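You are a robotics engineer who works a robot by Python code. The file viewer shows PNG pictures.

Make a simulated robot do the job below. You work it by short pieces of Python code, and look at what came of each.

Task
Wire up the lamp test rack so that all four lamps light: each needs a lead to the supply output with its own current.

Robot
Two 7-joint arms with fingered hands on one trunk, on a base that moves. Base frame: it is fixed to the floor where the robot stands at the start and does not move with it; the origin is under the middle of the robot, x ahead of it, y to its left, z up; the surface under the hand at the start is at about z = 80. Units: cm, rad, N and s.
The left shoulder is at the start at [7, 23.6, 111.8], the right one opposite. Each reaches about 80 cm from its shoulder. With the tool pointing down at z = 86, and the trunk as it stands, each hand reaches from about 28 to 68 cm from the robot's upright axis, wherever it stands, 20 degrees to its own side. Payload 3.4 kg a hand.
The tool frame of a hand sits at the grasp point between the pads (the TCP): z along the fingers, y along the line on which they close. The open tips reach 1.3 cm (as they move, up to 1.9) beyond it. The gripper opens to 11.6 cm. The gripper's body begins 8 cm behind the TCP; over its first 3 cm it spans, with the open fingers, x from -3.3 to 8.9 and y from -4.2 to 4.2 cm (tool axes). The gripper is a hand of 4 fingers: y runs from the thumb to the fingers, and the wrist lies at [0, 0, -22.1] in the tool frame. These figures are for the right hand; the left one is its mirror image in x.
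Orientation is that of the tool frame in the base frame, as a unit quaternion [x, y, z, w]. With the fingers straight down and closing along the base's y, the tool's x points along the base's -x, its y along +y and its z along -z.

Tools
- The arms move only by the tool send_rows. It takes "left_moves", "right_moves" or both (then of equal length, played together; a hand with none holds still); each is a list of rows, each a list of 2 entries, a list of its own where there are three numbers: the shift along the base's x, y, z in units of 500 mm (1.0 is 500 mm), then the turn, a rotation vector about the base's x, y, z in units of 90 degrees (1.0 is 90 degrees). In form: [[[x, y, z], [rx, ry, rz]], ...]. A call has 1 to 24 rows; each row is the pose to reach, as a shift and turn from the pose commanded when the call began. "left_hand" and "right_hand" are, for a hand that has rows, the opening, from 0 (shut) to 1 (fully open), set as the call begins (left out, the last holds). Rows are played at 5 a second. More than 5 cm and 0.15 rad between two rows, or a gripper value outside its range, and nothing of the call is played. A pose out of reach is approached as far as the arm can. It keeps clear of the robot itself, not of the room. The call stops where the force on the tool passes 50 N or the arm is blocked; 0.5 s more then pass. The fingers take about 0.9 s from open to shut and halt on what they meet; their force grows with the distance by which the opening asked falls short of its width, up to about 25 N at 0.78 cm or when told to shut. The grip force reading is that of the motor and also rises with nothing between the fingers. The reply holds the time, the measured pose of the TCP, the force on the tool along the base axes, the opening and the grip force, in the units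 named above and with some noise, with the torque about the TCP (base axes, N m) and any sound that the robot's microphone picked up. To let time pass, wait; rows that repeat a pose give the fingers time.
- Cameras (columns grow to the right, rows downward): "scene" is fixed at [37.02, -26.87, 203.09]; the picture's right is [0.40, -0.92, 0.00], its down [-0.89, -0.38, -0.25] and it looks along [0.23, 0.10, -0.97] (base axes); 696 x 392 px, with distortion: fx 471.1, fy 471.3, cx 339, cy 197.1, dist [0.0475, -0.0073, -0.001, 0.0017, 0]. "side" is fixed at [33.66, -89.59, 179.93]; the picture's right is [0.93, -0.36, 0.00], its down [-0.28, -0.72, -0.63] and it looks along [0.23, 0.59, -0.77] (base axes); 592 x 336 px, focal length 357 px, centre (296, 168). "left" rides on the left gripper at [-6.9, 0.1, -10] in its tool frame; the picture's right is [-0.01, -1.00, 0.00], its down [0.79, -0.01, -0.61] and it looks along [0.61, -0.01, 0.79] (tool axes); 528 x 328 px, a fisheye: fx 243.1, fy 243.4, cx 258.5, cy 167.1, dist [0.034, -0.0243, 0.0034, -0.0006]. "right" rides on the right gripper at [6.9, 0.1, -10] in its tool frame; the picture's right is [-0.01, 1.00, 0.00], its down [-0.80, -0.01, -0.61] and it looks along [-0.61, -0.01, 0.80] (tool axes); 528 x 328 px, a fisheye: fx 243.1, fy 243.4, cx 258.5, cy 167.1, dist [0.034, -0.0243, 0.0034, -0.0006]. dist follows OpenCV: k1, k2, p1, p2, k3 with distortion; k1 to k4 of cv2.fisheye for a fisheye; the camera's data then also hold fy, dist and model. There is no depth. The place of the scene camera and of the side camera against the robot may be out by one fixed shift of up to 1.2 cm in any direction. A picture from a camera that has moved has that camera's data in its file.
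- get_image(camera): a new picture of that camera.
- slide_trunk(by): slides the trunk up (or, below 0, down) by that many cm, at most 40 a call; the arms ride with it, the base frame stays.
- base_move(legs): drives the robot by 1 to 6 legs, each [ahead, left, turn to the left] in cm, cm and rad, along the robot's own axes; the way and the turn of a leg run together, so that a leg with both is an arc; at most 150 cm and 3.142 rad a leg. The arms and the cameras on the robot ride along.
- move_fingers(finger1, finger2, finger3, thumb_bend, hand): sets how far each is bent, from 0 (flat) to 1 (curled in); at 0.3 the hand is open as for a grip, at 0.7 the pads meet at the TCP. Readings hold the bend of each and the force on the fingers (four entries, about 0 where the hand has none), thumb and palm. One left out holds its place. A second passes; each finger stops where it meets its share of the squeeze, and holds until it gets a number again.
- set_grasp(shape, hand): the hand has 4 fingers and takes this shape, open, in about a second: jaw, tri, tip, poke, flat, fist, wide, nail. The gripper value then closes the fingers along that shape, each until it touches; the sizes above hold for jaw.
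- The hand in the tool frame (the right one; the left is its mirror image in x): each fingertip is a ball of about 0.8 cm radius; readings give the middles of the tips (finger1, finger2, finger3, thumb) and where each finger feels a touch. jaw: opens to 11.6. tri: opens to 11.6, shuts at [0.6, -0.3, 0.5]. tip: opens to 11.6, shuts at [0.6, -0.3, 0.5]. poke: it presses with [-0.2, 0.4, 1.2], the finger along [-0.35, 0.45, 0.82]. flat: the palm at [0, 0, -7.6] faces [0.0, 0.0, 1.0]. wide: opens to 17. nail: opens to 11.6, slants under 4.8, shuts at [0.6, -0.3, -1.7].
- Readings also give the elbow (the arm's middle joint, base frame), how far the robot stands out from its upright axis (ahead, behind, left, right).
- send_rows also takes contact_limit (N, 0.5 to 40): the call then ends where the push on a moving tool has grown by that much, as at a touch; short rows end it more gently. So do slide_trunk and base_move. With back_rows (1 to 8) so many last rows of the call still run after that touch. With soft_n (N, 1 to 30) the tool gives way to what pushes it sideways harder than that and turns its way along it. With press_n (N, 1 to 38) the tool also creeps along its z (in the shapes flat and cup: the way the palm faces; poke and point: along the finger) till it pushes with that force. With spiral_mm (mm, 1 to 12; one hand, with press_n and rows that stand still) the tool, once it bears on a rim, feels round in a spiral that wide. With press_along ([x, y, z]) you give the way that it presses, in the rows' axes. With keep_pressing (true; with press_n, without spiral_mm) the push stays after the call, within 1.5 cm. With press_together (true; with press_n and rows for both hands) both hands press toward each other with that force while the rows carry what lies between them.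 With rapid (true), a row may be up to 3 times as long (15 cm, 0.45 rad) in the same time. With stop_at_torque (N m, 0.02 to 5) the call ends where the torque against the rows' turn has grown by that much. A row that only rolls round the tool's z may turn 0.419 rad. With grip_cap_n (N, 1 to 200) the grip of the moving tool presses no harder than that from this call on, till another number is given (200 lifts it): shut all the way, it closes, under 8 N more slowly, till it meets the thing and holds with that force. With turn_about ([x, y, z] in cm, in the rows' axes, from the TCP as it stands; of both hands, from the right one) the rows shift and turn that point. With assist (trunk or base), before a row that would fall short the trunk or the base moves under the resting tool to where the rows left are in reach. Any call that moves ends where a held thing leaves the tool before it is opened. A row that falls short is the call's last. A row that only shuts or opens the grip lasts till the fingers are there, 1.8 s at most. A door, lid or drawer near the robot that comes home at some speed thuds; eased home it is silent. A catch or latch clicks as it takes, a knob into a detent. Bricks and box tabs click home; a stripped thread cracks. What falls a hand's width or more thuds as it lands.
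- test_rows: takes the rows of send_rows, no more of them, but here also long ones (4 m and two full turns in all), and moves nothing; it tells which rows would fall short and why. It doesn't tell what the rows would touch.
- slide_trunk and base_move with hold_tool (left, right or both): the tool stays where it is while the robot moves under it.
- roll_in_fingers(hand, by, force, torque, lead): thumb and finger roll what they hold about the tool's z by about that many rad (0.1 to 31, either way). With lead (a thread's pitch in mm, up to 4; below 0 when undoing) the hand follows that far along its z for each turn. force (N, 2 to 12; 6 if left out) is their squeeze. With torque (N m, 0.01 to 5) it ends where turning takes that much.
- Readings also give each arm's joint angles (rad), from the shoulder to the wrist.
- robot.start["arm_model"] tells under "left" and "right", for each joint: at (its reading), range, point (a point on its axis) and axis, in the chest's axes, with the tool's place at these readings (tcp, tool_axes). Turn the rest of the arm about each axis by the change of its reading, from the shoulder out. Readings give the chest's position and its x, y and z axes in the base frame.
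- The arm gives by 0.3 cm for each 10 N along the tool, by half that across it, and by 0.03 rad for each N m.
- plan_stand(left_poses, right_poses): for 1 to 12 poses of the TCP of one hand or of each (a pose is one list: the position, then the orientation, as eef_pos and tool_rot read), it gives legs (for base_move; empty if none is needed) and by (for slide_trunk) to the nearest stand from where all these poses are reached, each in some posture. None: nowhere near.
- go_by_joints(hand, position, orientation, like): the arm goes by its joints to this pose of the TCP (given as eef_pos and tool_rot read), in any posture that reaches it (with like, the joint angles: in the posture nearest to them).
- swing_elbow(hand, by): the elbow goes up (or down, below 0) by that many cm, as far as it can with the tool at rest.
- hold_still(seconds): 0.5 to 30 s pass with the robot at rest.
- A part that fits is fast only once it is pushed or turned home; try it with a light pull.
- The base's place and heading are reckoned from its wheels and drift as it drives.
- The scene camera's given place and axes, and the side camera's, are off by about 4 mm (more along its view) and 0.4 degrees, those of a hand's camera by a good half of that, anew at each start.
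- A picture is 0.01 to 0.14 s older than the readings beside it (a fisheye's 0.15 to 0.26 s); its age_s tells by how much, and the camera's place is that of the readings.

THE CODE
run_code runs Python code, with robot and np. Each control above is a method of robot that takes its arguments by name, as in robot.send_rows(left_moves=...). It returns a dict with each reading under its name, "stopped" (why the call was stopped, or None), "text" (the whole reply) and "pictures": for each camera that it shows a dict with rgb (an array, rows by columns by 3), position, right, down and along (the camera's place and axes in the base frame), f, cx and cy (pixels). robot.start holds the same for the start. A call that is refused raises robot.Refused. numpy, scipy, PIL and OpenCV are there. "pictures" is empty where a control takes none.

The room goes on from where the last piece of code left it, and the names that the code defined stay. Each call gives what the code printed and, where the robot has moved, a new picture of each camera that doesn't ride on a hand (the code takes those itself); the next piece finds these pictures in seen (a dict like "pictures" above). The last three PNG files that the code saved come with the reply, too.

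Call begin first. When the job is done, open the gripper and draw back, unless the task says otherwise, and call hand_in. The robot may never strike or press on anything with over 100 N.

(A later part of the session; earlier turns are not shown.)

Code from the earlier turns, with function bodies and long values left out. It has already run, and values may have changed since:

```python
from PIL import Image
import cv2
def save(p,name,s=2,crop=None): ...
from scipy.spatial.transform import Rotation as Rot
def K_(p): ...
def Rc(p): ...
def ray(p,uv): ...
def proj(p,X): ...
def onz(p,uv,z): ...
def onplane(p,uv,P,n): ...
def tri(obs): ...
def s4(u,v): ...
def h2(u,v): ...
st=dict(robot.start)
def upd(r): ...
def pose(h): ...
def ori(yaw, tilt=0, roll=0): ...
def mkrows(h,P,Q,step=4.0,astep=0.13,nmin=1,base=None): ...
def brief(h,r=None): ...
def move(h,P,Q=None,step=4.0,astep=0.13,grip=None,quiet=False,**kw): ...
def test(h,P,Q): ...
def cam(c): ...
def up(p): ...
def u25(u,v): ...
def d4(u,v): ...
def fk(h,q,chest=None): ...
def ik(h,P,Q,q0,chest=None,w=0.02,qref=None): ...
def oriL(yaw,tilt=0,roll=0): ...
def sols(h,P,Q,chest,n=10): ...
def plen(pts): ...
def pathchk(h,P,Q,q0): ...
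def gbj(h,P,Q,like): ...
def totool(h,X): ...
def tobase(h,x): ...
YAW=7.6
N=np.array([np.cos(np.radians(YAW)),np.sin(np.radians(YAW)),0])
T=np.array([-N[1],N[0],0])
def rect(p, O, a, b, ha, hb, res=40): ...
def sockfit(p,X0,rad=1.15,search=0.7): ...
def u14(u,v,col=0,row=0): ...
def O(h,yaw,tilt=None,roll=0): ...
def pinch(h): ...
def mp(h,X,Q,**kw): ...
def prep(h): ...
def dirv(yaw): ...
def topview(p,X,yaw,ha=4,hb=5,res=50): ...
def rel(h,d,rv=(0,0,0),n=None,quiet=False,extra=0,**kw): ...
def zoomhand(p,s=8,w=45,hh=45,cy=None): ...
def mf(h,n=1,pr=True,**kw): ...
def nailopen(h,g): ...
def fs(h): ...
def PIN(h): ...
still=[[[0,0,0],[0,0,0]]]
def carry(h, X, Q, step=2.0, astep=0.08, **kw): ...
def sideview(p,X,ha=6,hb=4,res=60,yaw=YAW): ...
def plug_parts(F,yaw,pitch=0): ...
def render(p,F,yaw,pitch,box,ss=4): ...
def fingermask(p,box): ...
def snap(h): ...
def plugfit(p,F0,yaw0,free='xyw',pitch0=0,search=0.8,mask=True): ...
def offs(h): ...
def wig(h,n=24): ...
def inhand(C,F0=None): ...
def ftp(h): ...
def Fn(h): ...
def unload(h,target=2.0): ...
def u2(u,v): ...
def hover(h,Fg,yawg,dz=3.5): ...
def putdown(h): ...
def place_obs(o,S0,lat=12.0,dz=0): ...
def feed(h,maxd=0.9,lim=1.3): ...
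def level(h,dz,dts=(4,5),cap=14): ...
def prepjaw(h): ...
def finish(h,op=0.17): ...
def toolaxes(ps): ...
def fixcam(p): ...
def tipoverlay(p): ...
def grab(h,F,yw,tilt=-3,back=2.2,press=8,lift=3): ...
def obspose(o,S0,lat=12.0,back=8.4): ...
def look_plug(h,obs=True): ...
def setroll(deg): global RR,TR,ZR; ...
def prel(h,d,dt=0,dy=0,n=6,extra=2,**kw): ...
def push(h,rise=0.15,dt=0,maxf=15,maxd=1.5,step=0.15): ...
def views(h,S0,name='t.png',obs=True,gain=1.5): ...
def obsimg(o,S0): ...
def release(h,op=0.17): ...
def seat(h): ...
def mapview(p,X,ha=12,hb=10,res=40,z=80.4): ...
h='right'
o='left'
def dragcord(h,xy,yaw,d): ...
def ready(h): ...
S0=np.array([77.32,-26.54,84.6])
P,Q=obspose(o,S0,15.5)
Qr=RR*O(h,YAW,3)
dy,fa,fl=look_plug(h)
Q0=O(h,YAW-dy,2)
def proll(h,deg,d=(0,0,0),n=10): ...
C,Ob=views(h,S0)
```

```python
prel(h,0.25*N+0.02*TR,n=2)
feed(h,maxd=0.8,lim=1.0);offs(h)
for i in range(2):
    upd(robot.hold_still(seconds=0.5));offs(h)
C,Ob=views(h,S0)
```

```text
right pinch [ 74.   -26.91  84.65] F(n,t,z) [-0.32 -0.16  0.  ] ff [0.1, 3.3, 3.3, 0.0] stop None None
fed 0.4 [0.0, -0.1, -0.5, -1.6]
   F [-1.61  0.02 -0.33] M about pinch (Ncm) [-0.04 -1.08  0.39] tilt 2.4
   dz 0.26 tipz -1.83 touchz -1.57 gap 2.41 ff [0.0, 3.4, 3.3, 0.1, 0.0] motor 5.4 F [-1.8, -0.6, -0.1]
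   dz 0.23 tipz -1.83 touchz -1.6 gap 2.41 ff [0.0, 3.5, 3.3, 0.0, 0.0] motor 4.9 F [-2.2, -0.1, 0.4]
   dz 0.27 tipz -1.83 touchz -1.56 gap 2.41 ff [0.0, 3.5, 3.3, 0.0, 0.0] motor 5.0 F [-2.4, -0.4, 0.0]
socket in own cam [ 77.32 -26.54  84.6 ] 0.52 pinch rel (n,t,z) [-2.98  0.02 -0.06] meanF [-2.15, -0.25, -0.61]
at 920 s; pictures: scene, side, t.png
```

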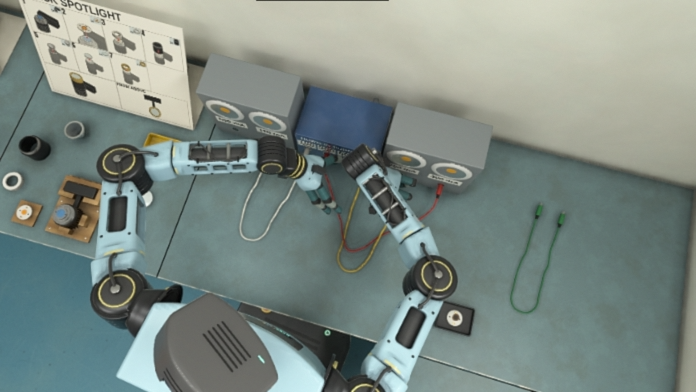

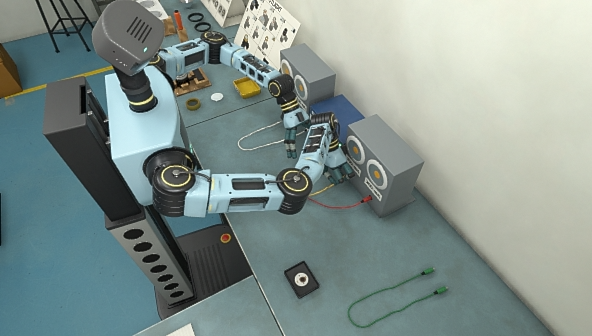

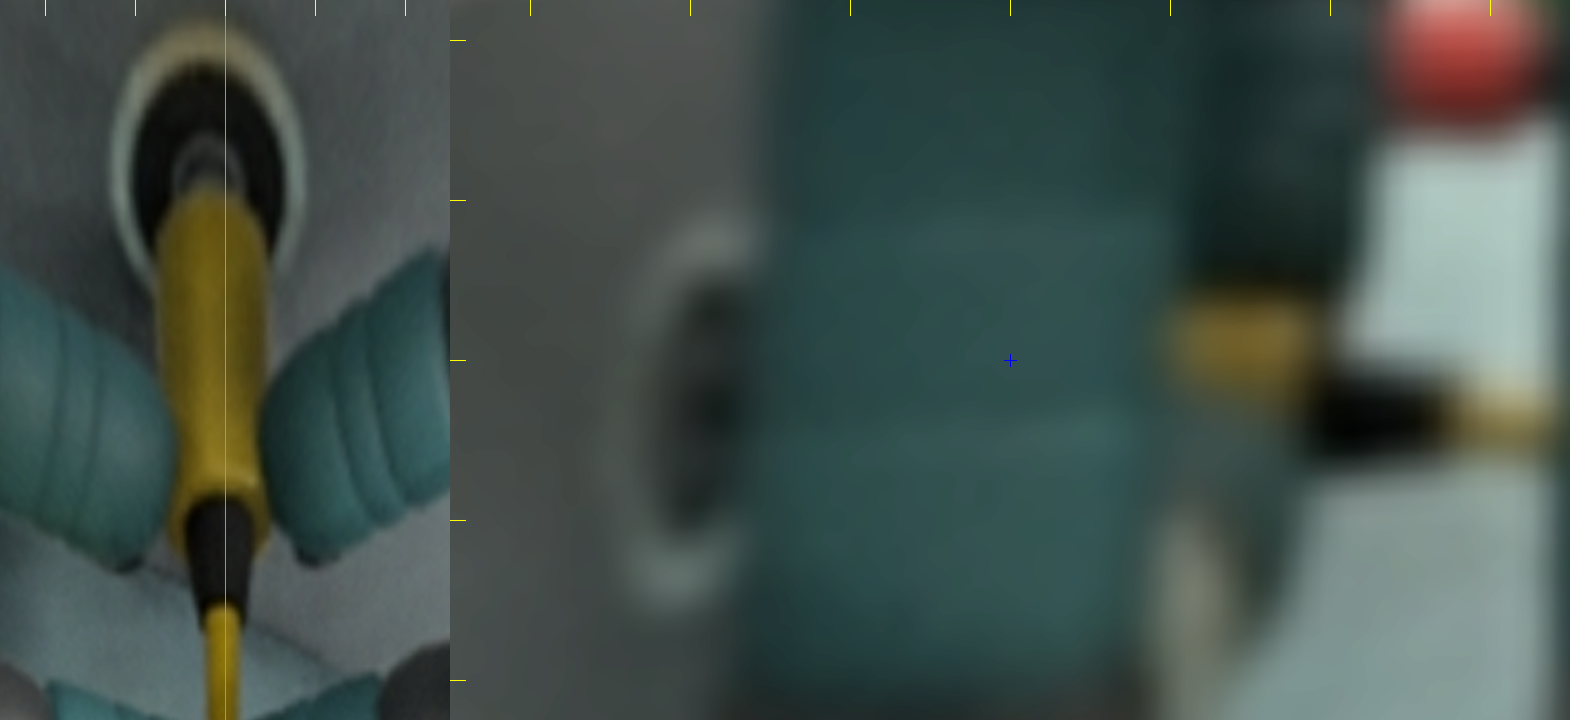

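```python
upd(robot.send_rows(**{h+'_moves':[[list((0.07*TR+0.04*ZR)/50),[0,0,0]]]*3,h+'_hand':0.0},grip_cap_n=15));offs(h)
ok=push(h,rise=0.06,dt=1.5,step=0.24)
offs(h)
if ok: seat(h)
offs(h)
C,Ob=views(h,S0)
```

```text
dz 0.24 tipz -1.9 touchz -1.66 gap 2.17 ff [0.1, 10.1, 11.2, 0.1, 0.1] motor 15.0 F [-0.4, -0.7, 0.5]
0.24 F [-3.44 -0.5   0.38] Mt 6.0 Mz 0.1 ff [10.2, 11.2] motor 14.7 None None
0.48 F [-6.68 -0.85 -0.09] Mt 3.7 Mz -5.0 ff [10.2, 11.6] motor 14.2 None None
0.72 F [-10.6   -0.67  -0.01] Mt 1.1 Mz -1.2 ff [10.5, 12.0] motor 14.4 None None
0.96 F [-9.85 -0.73  0.18] Mt 2.3 Mz -3.1 ff [10.5, 12.2] motor 15.2 None None
1.2 F [-9.32 -0.14  0.32] Mt 4.9 Mz -1.0 ff [10.6, 11.9] motor 15.3 snap None
   dz 0.26 tipz -1.9 touchz -1.65 gap 2.17 ff [0.0, 10.6, 11.9, 0.1, 0.1] motor 15.3 F [-8.7, -1.3, 0.4]
right pinch [ 75.2  -26.67  84.72] F(n,t,z) [-12.59   0.17   0.6 ] ff [0.0, 11.1, 12.1, 0.0] stop None None
right pinch [ 75.29 -26.47  84.74] F(n,t,z) [-16.46  -1.64  -0.5 ] ff [0.0, 10.7, 12.2, 0.1] stop None None
   F [-15.83  -0.69   0.47] M about pinch (Ncm) [-1.05 -0.2  -3.66] tilt 4.2
right pinch [ 75.25 -26.48  84.71] F(n,t,z) [-11.07  -0.54   2.1 ] ff [0.0, 11.6, 12.8, 0.1] stop None None
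right pinch [ 75.16 -26.57  84.7 ] F(n,t,z) [-1.28 -0.54  1.5 ] ff [0.0, 11.0, 12.1, 0.1] stop None None
right pinch [ 75.11 -26.55  84.66] F(n,t,z) [ 3.19 -1.03  1.1 ] ff [0.0, 10.2, 12.4, 0.0] stop None None
   F [ 2.34 -0.93  1.58] M about pinch (Ncm) [ 2.18  0.42 -4.03] tilt 3.8
   dz 0.21 tipz -1.9 touchz -1.69 gap 2.17 ff [0.0, 10.2, 12.4, 0.0, 0.0] motor 14.9 F [3.3, -0.6, 1.1]
socket in own cam [ 77.32 -26.54  84.6 ] 0.62 pinch rel (n,t,z) [-2.18  0.27  0.09] meanF [3.18, 0.03, 1.41]
at 930 s; pictures: scene, side, t.png
```

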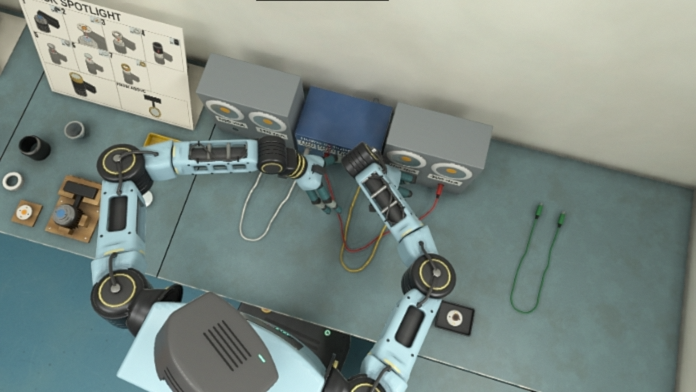

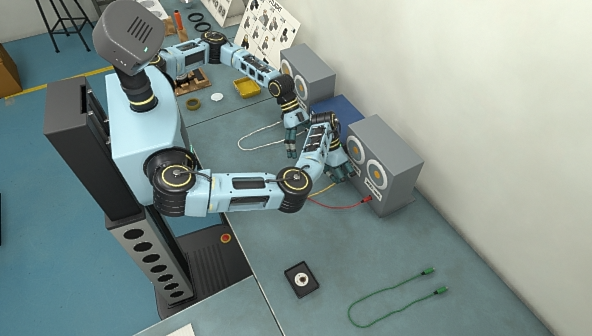

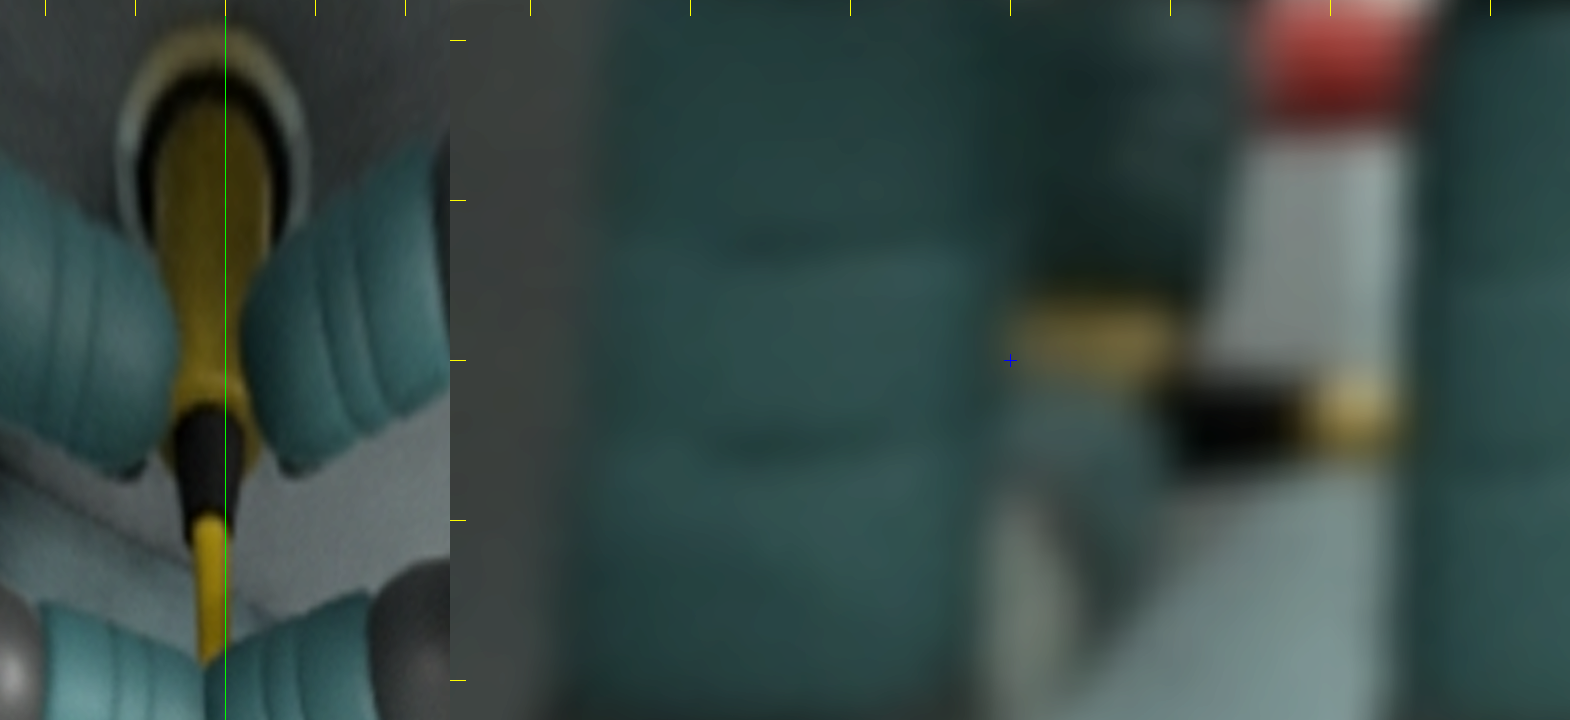

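```python
prel(h,0.05*N,n=1)
upd(robot.send_rows(**{h+'_moves':still*4,h+'_hand':0.13},grip_cap_n=5));print('open',st[h+'_finger forces'],st[h+'_ft_force'])
rel(h,-2.2*N,n=4);rel(h,[0,0,3]+0.6*T-0.5*N,n=4);rel(h,[0,0,3]-4*N,n=3)
setroll(0)
mp(h,[60,-33,96],O(h,YAW,35),quiet=True)
move(o,[57,-2,99],O(o,YAW,35),quiet=True)
C=snap(h);Cl=cam('left')
Image.fromarray(cv2.resize(up(C),(1320,820),interpolation=cv2.INTER_CUBIC)).save('t.png')
S=cam('scene');save(S,'t0.png',4,(190,50,510,300))
```

```text
right pinch [ 75.12 -26.57  84.7 ] F(n,t,z) [ 3.36 -0.55  0.3 ] ff [0.1, 10.2, 11.3, 0.0] stop None None
open [0.1, 0.0, 0.0, 0.0, 0.0, 0.1] [-0.3, 0.1, 0.2]
right pinch [ 72.9  -26.97  84.67] F [-1.3, 0.3, -0.3] ff [0.0, 0.0, 0.0, 0.0, 0.1, 0.1] stop None
right pinch [ 72.36 -26.45  87.7 ] F [0.2, 0.0, 0.0] ff [0.1, 0.0, 0.1, 0.0, 0.1, 0.0] stop None
right pinch [ 68.49 -27.05  90.7 ] F [-0.2, 0.1, -0.4] ff [0.1, 0.0, 0.1, 0.1, 0.0, 0.1] stop None
at 942 s; pictures: scene, side, t.png, t0.png
```

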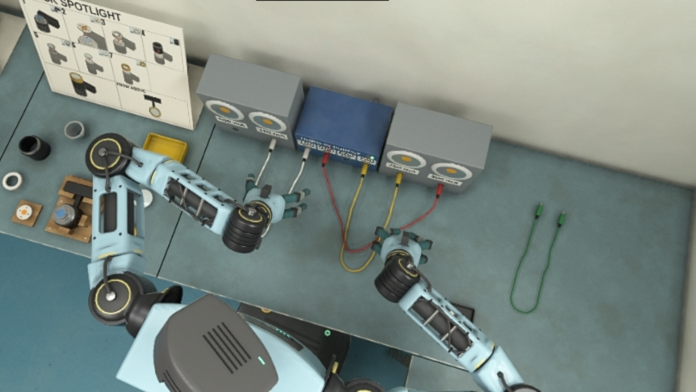

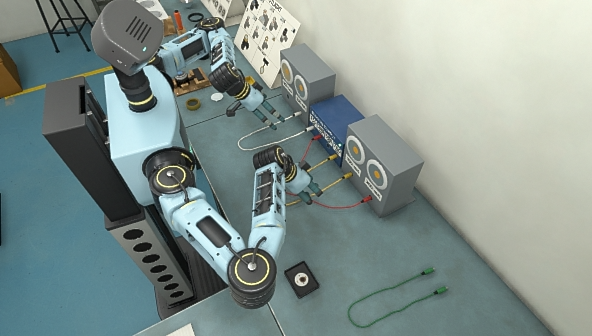

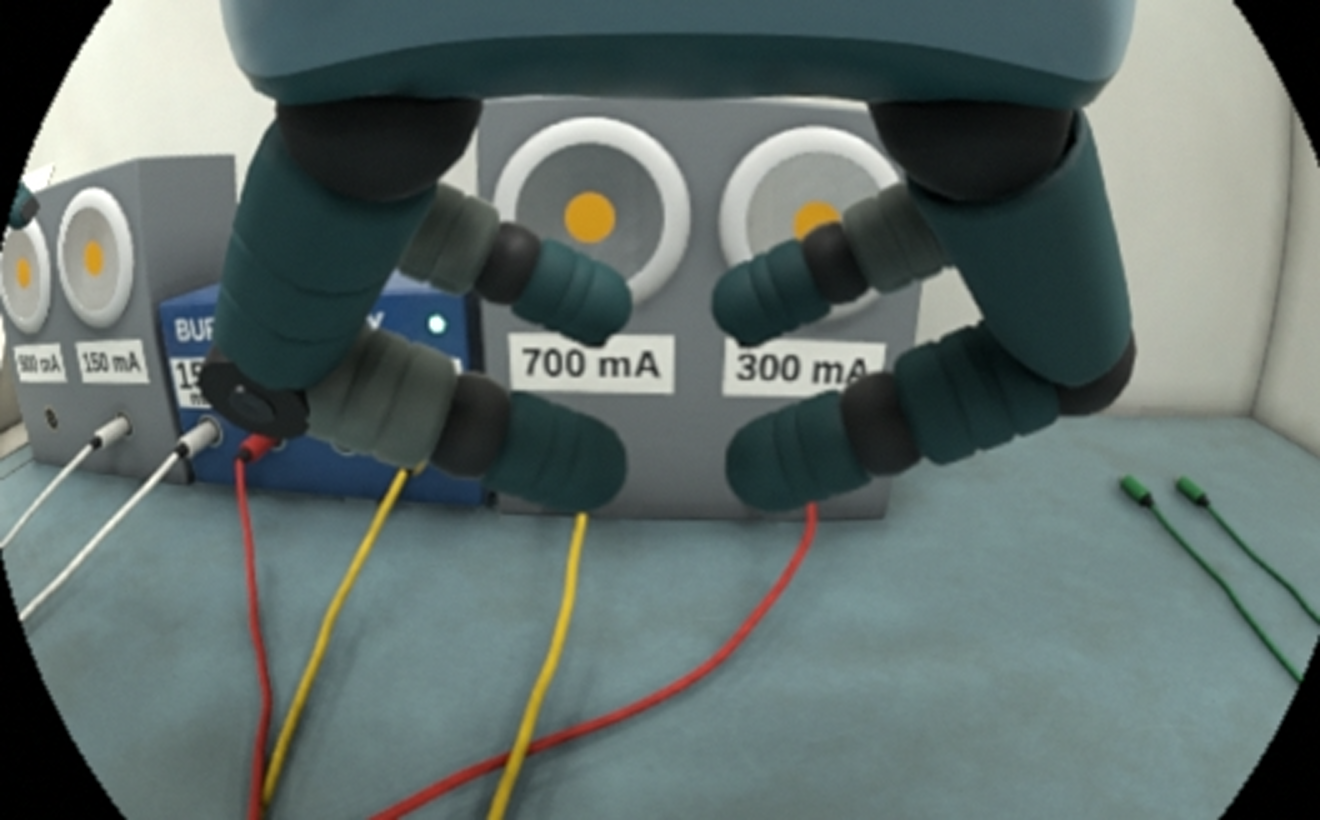

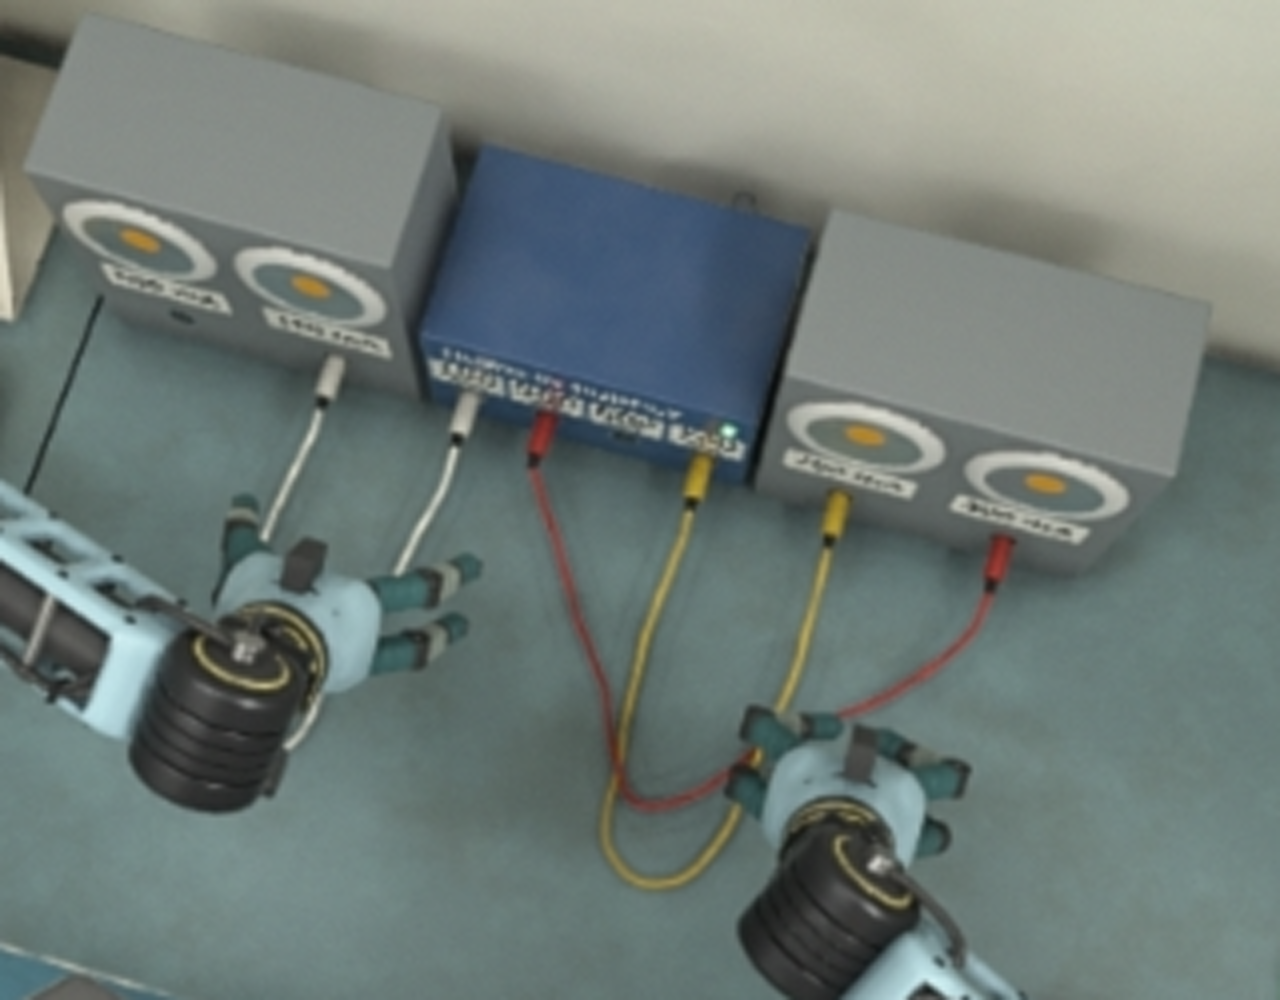

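```python
S=cam('scene');D=cam('side')
for uv in [(540,204),(537,219),(563,213),(560,228),(524,313),(512,296),(440,300),(435,326),(471,336),(475,308)]: print(uv,onz(S,uv,80.6))
print({k:v for k,v in st.items() if 'base' in k or 'stands' in k or 'trunk' in k or 'chest' in k})
Q=O('right',0,-3);P=np.array([82.5,-64,80.8])-Q.apply(PIN('right'))
test('right',P,Q)
try:
    r=robot.plan_stand(right_poses=[list(P)+list(Q.as_quat()),list(P+[0,0,8])+list(Q.as_quat())]);print(r['text'][:600])
except Exception as e: print(e)
Image.fromarray(mapview(S,[55,-30],60,40,10,80.3)).save('t.png')
```

```text
(540, 204) [ 85.91 -63.78  80.6 ]
(537, 219) [ 81.7  -64.28  80.6 ]
(563, 213) [ 85.92 -69.96  80.6 ]
(560, 228) [ 81.74 -70.41  80.6 ]
(524, 313) [ 57.36 -68.43  80.6 ]
(512, 296) [ 60.14 -64.45  80.6 ]
(440, 300) [ 51.95 -48.25  80.6 ]
(435, 326) [ 45.51 -49.27  80.6 ]
(471, 336) [ 46.84 -58.21  80.6 ]
(475, 308) [ 53.62 -56.94  80.6 ]
{'trunk travel left (down, up)': [-64.6, 29.4], 'stands out': [44.5, 26.3, 44.9, 55.0], 'chest position': [17.53, -12.15, 114.07], 'chest axes': [[1.0, 0.0014, -0.0021], [-0.0014, 1.0, 0.0005], [0.0021, -0.0005, 1.0]]}
right hand would fall short: row 6 (row 6: the arm is stretched; short by 6.2 cm and 0.105 rad; no clear posture reaches the last pose from here; it does with the base 20.0 cm ahead and 0.0 to the left; with assist the robot looks for a place from which the rows are in reach)
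right fingertips at the last pose, as now bent (base frame): [[78.8, -62.4, 81.0], [82.6, -62.4, 80.8], [82.6, -65.5, 80.7], [78.8, -65.6, 80.9]]
legs: [[15.0, -7.5, 0.0], [0.0, 0.0, 0.262]]
by: 0.0
at 942 s; pictures: scene, side, t.png
```

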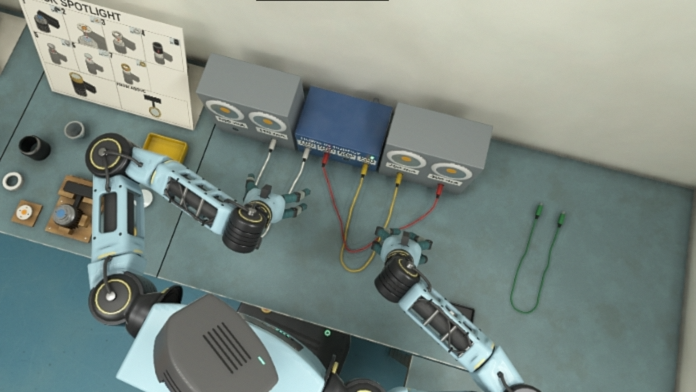

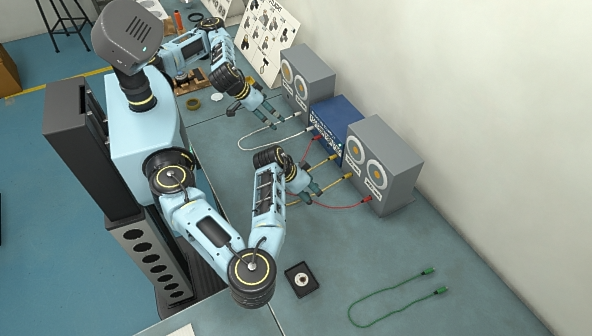

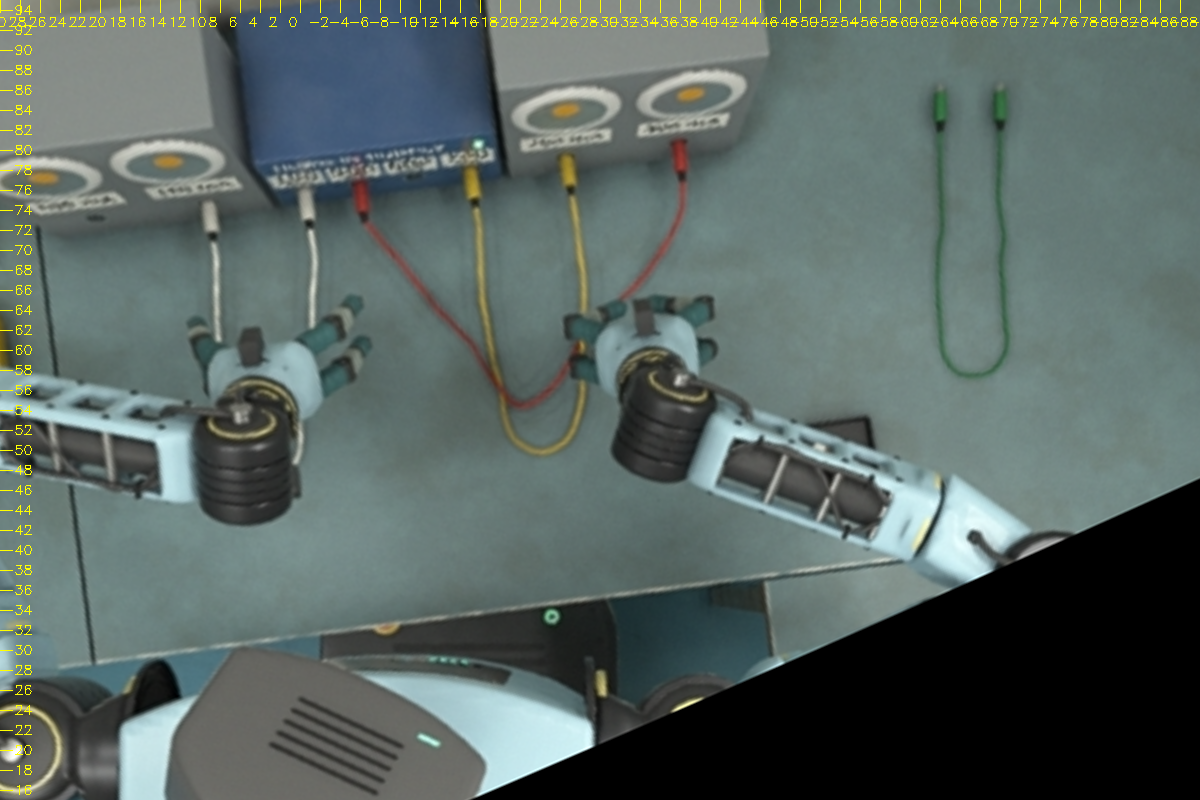

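```python
h='right'
ready(h)
mp(h,[62,-45,95],O(h,-5,15),quiet=True)
mp(h,[71,-64,91],O(h,-5,10),quiet=False)
C=snap(h)
Image.fromarray(mapview(C,[72,-65],12,16,28,80.25)).save('t.png')
```

```text
[[1.84, 1.96, -1.78], [-1.88, 2.04, -1.85], [-1.84, -1.98, -1.82], [1.95, -1.92, -1.76]] [0.67, 0.67, 0.67, 0.48]
right p [ 69.51 -63.81  88.98] z [ 0.17 -0.02 -0.99] y [ 0.09  1.   -0.  ] F [-1.0, 0.3, -0.1] w 2.34 ff 0.1 stop None t 949.2
at 950 s; pictures: scene, side, t.png
```

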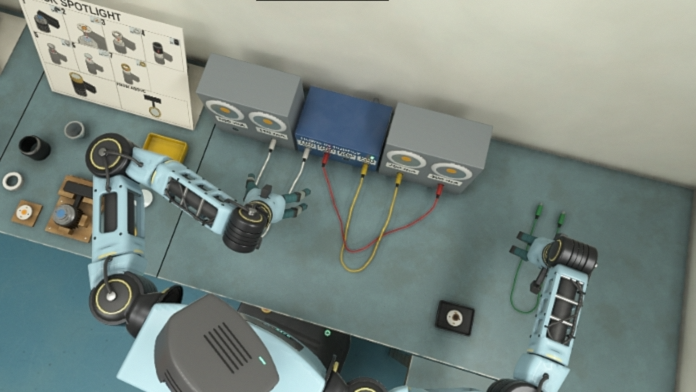

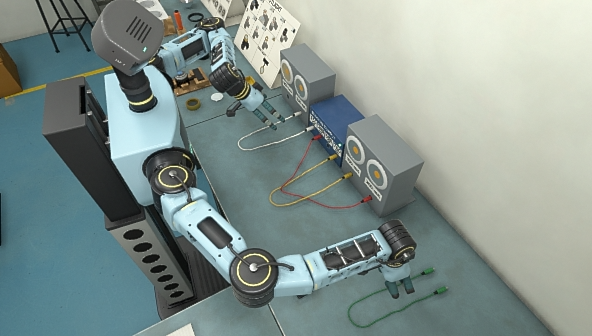

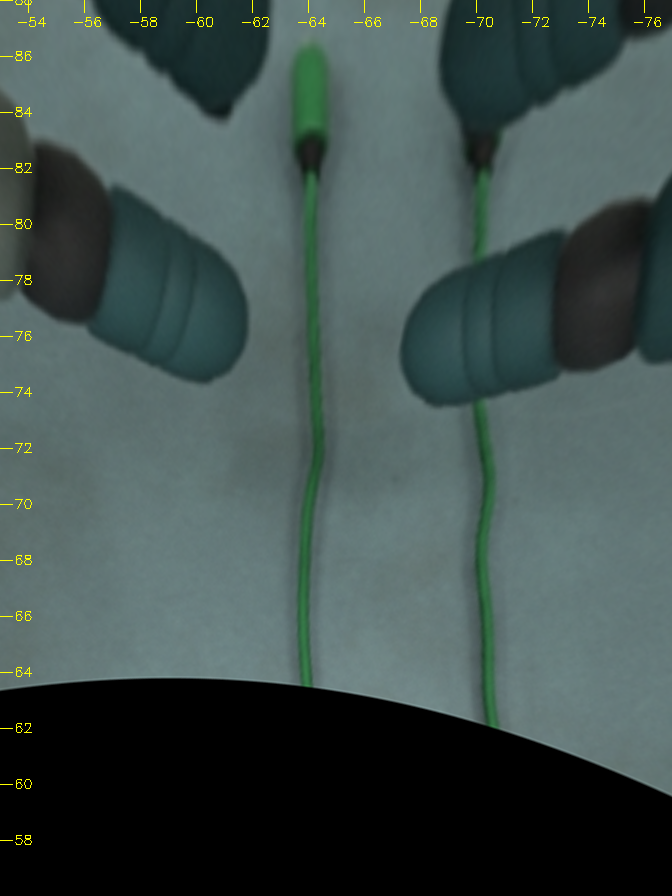

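```python
dragcord(h,[73,-64.25],-8,[-9.3,7.0])
mp(h,[68,-59,91],O(h,-15,3),quiet=True)
C=snap(h)
Image.fromarray(mapview(C,[70,-61],12,14,28,80.5)).save('t.png')
```

```text
right pinch [ 75.99 -64.7   84.15] F [0.5, 1.1, 1.5] ff [0.3, 0.1, 0.0, 0.1, 0.4, 0.0] stop stopped in row 10 (right hand): the force on the tool changed by as much as was asked; the commanded pose now lies on the row's line, as far along as the tool got
[0.1, 0.2, 0.5]
right pinch [ 66.64 -57.75  84.09] F [1.0, -1.1, 2.2] ff [0.1, 0.0, 0.0, 0.0, 0.0, 0.0] stop None
[[1.9, 1.9, -1.79], [-1.99, 1.94, -1.75], [-1.9, -1.93, -1.8], [1.91, -1.97, -1.83]] [0.68, 0.67, 0.67, 0.48]
at 977 s; pictures: scene, side, t.png
```

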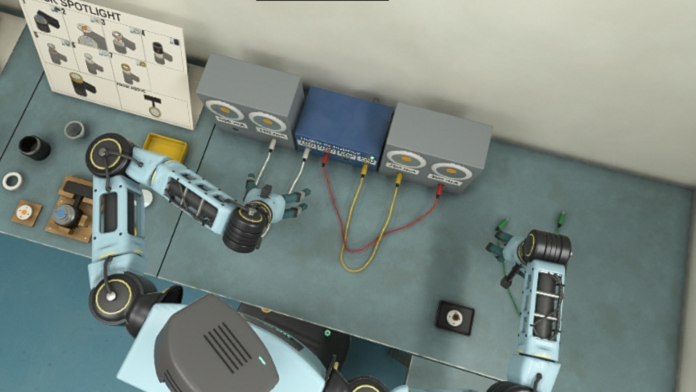

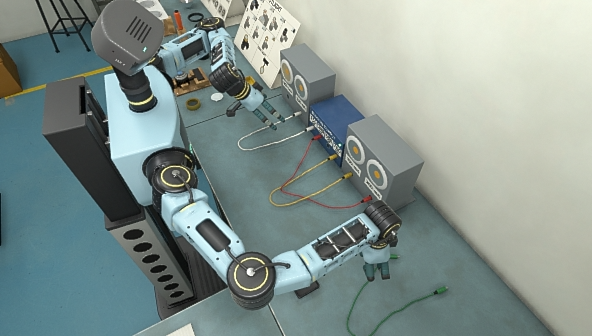

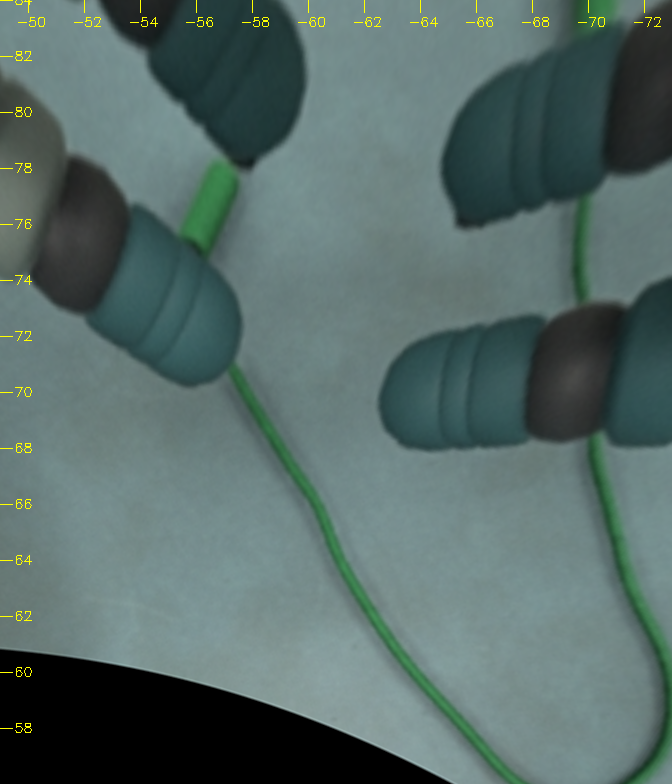

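```python
Q=O(h,-24,-3);test(h,np.array([75.8,-56.1,80.8])-Q.apply(PIN(h)),Q)
F,yw=hover(h,[77.8,-57],-22)
```

```text
every row is in reach
right fingertips at the last pose, as now bent (base frame): [[73.1, -52.9, 81.0], [76.6, -54.4, 80.9], [75.1, -57.9, 80.9], [71.6, -56.4, 81.1]]
plug face [ 77.52 -56.86  80.6 ] yaw -23.7 cost 317 joints [1.274, 0.829, -1.344, 0.876, 1.412, -1.445, -1.152] stop None
at 979 s; pictures: scene, side, t.png
```

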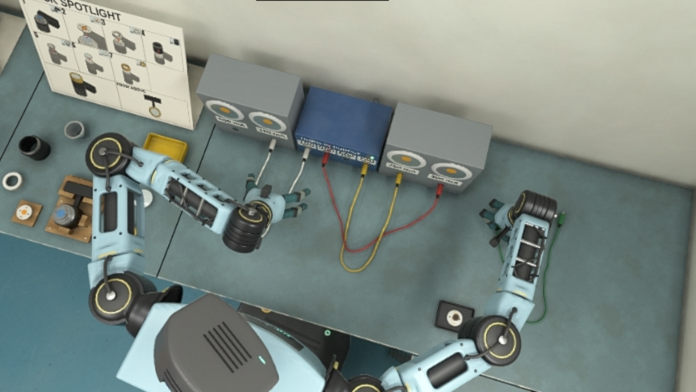

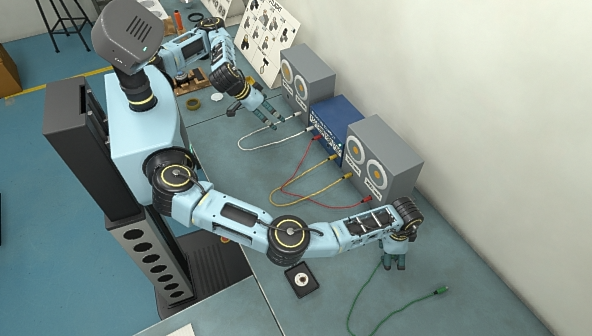

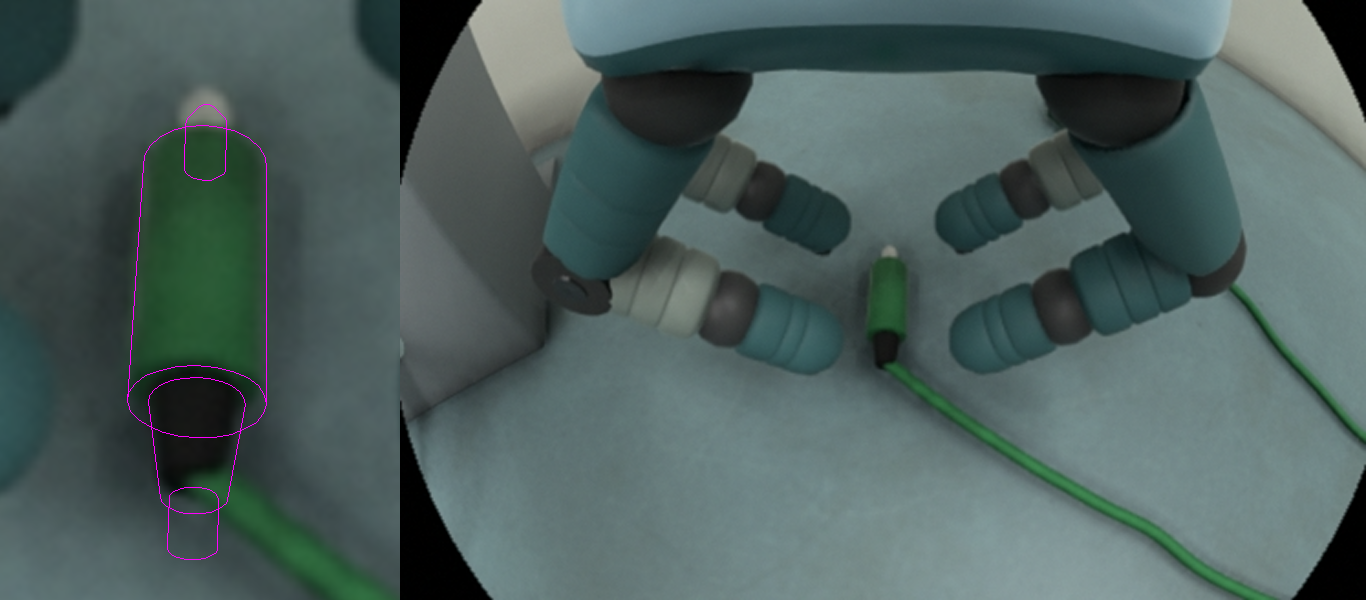

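```python
grab(h,F,yw,-3,lift=0.8)
if min(st[h+'_finger forces'][1:3])>1.5:
    carry(h,[73,-52,82.8],O(h,20,-2),step=1.2,astep=0.08)
    carry(h,[69.5,-48.5,82.6],O(h,55,-1),step=1.2,astep=0.08);offs(h)
C=snap(h);Image.fromarray(cv2.resize(up(C),(1320,820),interpolation=cv2.INTER_CUBIC)).save('t.png')
```

```text
touch z 80.9 [0.0, 0.2, 0.1, 0.0, 0.1, 0.0] axial err 0.16 lat err -0.1 yaw err 1.9
touch z 80.98 [0.1, 1.2, 0.8, 0.0, 0.0, 0.0] axial err -0.07 lat err 0.01 yaw err 3.7
touch z 80.92 [0.0, 0.2, 0.0, 0.1, 0.0, 0.0] axial err 0.01 lat err 0.02 yaw err 1.5
[0.0, 1.6, 0.8, 0.0, 0.1, 0.0]
   dz 0.13 tipz -1.82 touchz -1.69 gap 2.57 ff [0.1, 7.8, 3.2, 0.0, 0.0] motor 5.4 F [-0.2, -0.6, 6.5]
   dz 0.17 tipz -1.81 touchz -1.64 gap 2.35 ff [0.1, 2.6, 2.7, 0.0, 0.1] motor 5.4 F [-0.3, 0.4, 0.3]
right pinch [ 72.99 -52.13  82.94] F [-0.3, -0.2, 0.2] ff [0.1, 2.5, 2.6, 0.1] stop None
right pinch [ 69.45 -48.48  82.61] F [-0.1, 0.1, 0.9] ff [0.1, 2.4, 2.6, 0.0] stop None
   dz 0.19 tipz -1.81 touchz -1.62 gap 2.35 ff [0.1, 2.4, 2.6, 0.0, 0.0] motor 5.2 F [-0.1, 0.1, 0.9]
at 1010 s; pictures: scene, side, t0.png, t.png
```

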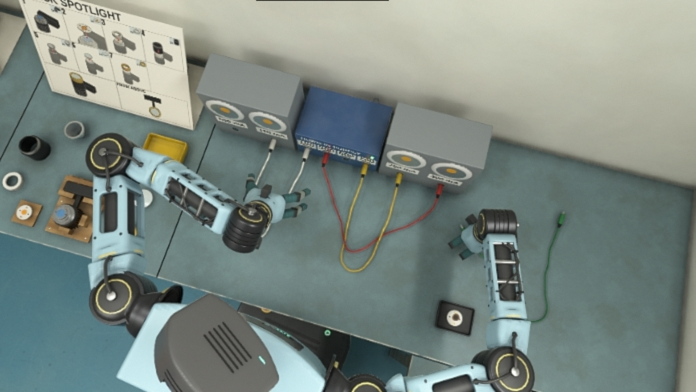

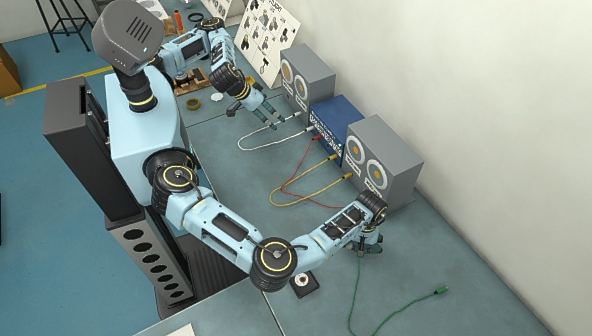

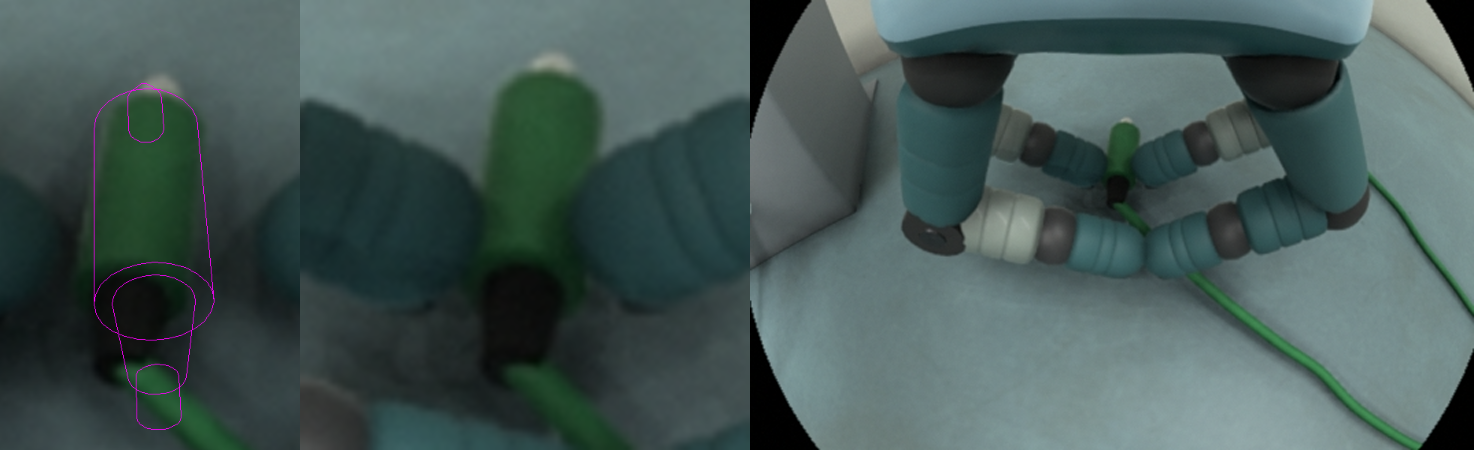

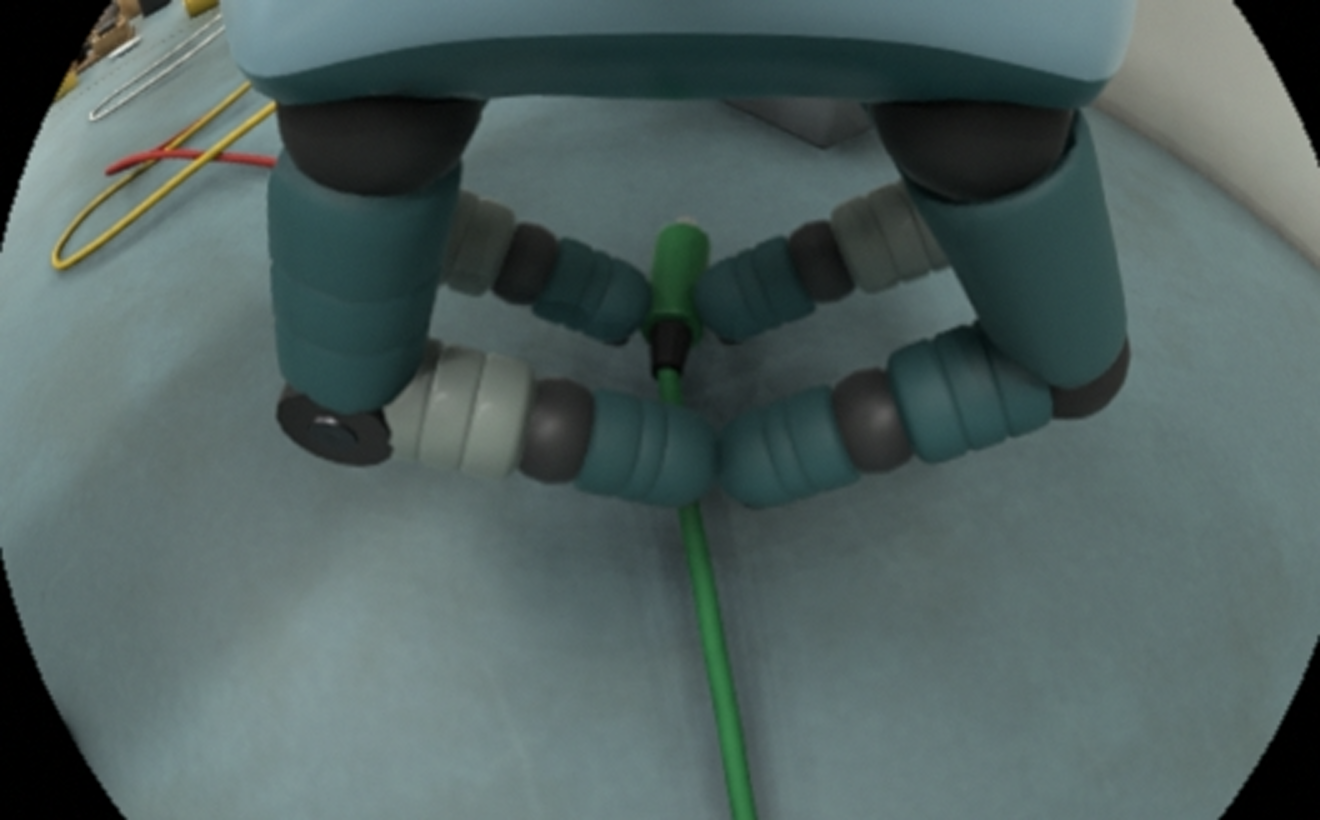

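```python
carry(h,[69.3,-47.5,82.4],O(h,66,-1),step=1.0,astep=0.06)
Fg,yg=putdown(h);print(Fg,yg)
ready(h)
F,yw=hover(h,Fg[:2],yg-5)
```

```text
right pinch [ 69.31 -47.5   82.39] F [0.3, -0.1, -0.6] ff [0.0, 2.5, 2.5, 0.0] stop None
right pinch [ 69.22 -47.45  81.  ] F [0.1, -0.4, 1.6] ff [0.1, 4.5, 4.3, 0.0, 0.0, 0.0] stop stopped in row 6 (right hand): the force on the tool changed by as much as was asked; the commanded pose now lies on the row's line, as far along as the tool got
[ 70.07 -45.62  80.97] 66.17501810124001
[[1.87, 1.86, -1.75], [-1.81, 2.01, -1.66], [-1.92, -1.9, -1.67], [1.83, -1.96, -1.84]] [0.67, 0.66, 0.67, 0.48]
plug face [ 70.06 -46.11  80.6 ] yaw 45.6 cost 310 joints [1.196, 1.054, -1.349, 1.477, 1.401, -1.443, -2.224] stop None
at 1025 s; pictures: scene, side, t.png
```

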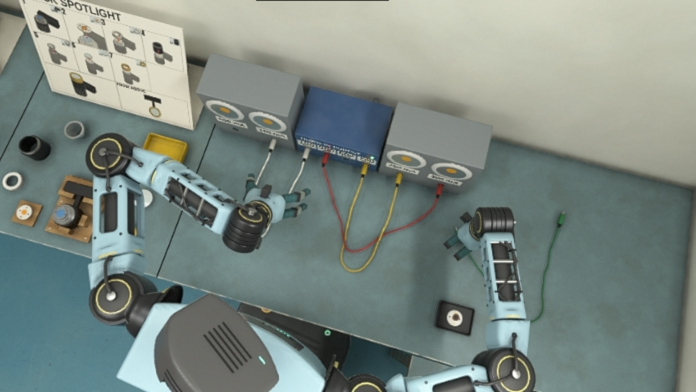

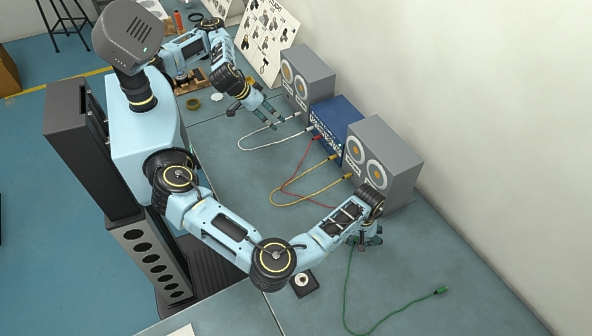

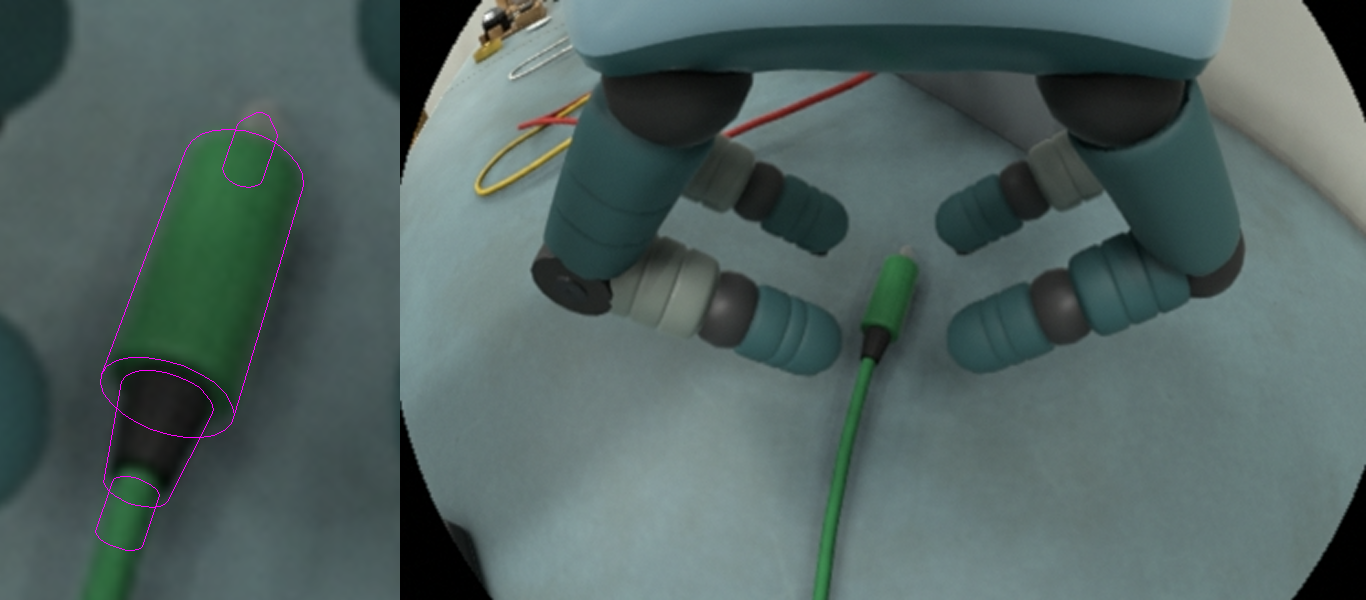

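```python
grab(h,F,yw,-3,lift=3)
for i in range(2):
    upd(robot.hold_still(seconds=0.5));offs(h)
```

```text
touch z 80.86 [0.0, 0.0, 0.3, 0.0, 0.0, 0.0] axial err 0.21 lat err 0.01 yaw err -0.4
touch z 80.87 [0.0, 0.1, 1.1, 0.0, 0.0, 0.0] axial err 0.06 lat err -0.05 yaw err 0.3
[0.0, 2.5, 4.4, 0.1, 0.0, 0.0]
   dz 0.26 tipz -1.88 touchz -1.63 gap 2.43 ff [0.0, 5.5, 5.5, 0.1, 0.1] motor 4.8 F [-0.4, 1.5, 7.3]
   dz 0.06 tipz -1.78 touchz -1.73 gap 2.47 ff [0.0, 3.8, 3.8, 0.0, 0.0] motor 5.5 F [-1.0, -0.6, -0.7]
   dz 0.1 tipz -1.78 touchz -1.69 gap 2.47 ff [0.0, 3.7, 3.8, 0.1, 0.0] motor 4.3 F [0.2, -0.9, -0.7]
   dz 0.16 tipz -1.78 touchz -1.63 gap 2.47 ff [0.1, 3.7, 3.8, 0.1, 0.1] motor 4.9 F [0.3, 0.4, 0.8]
at 1041 s; pictures: scene, side, t0.png
```

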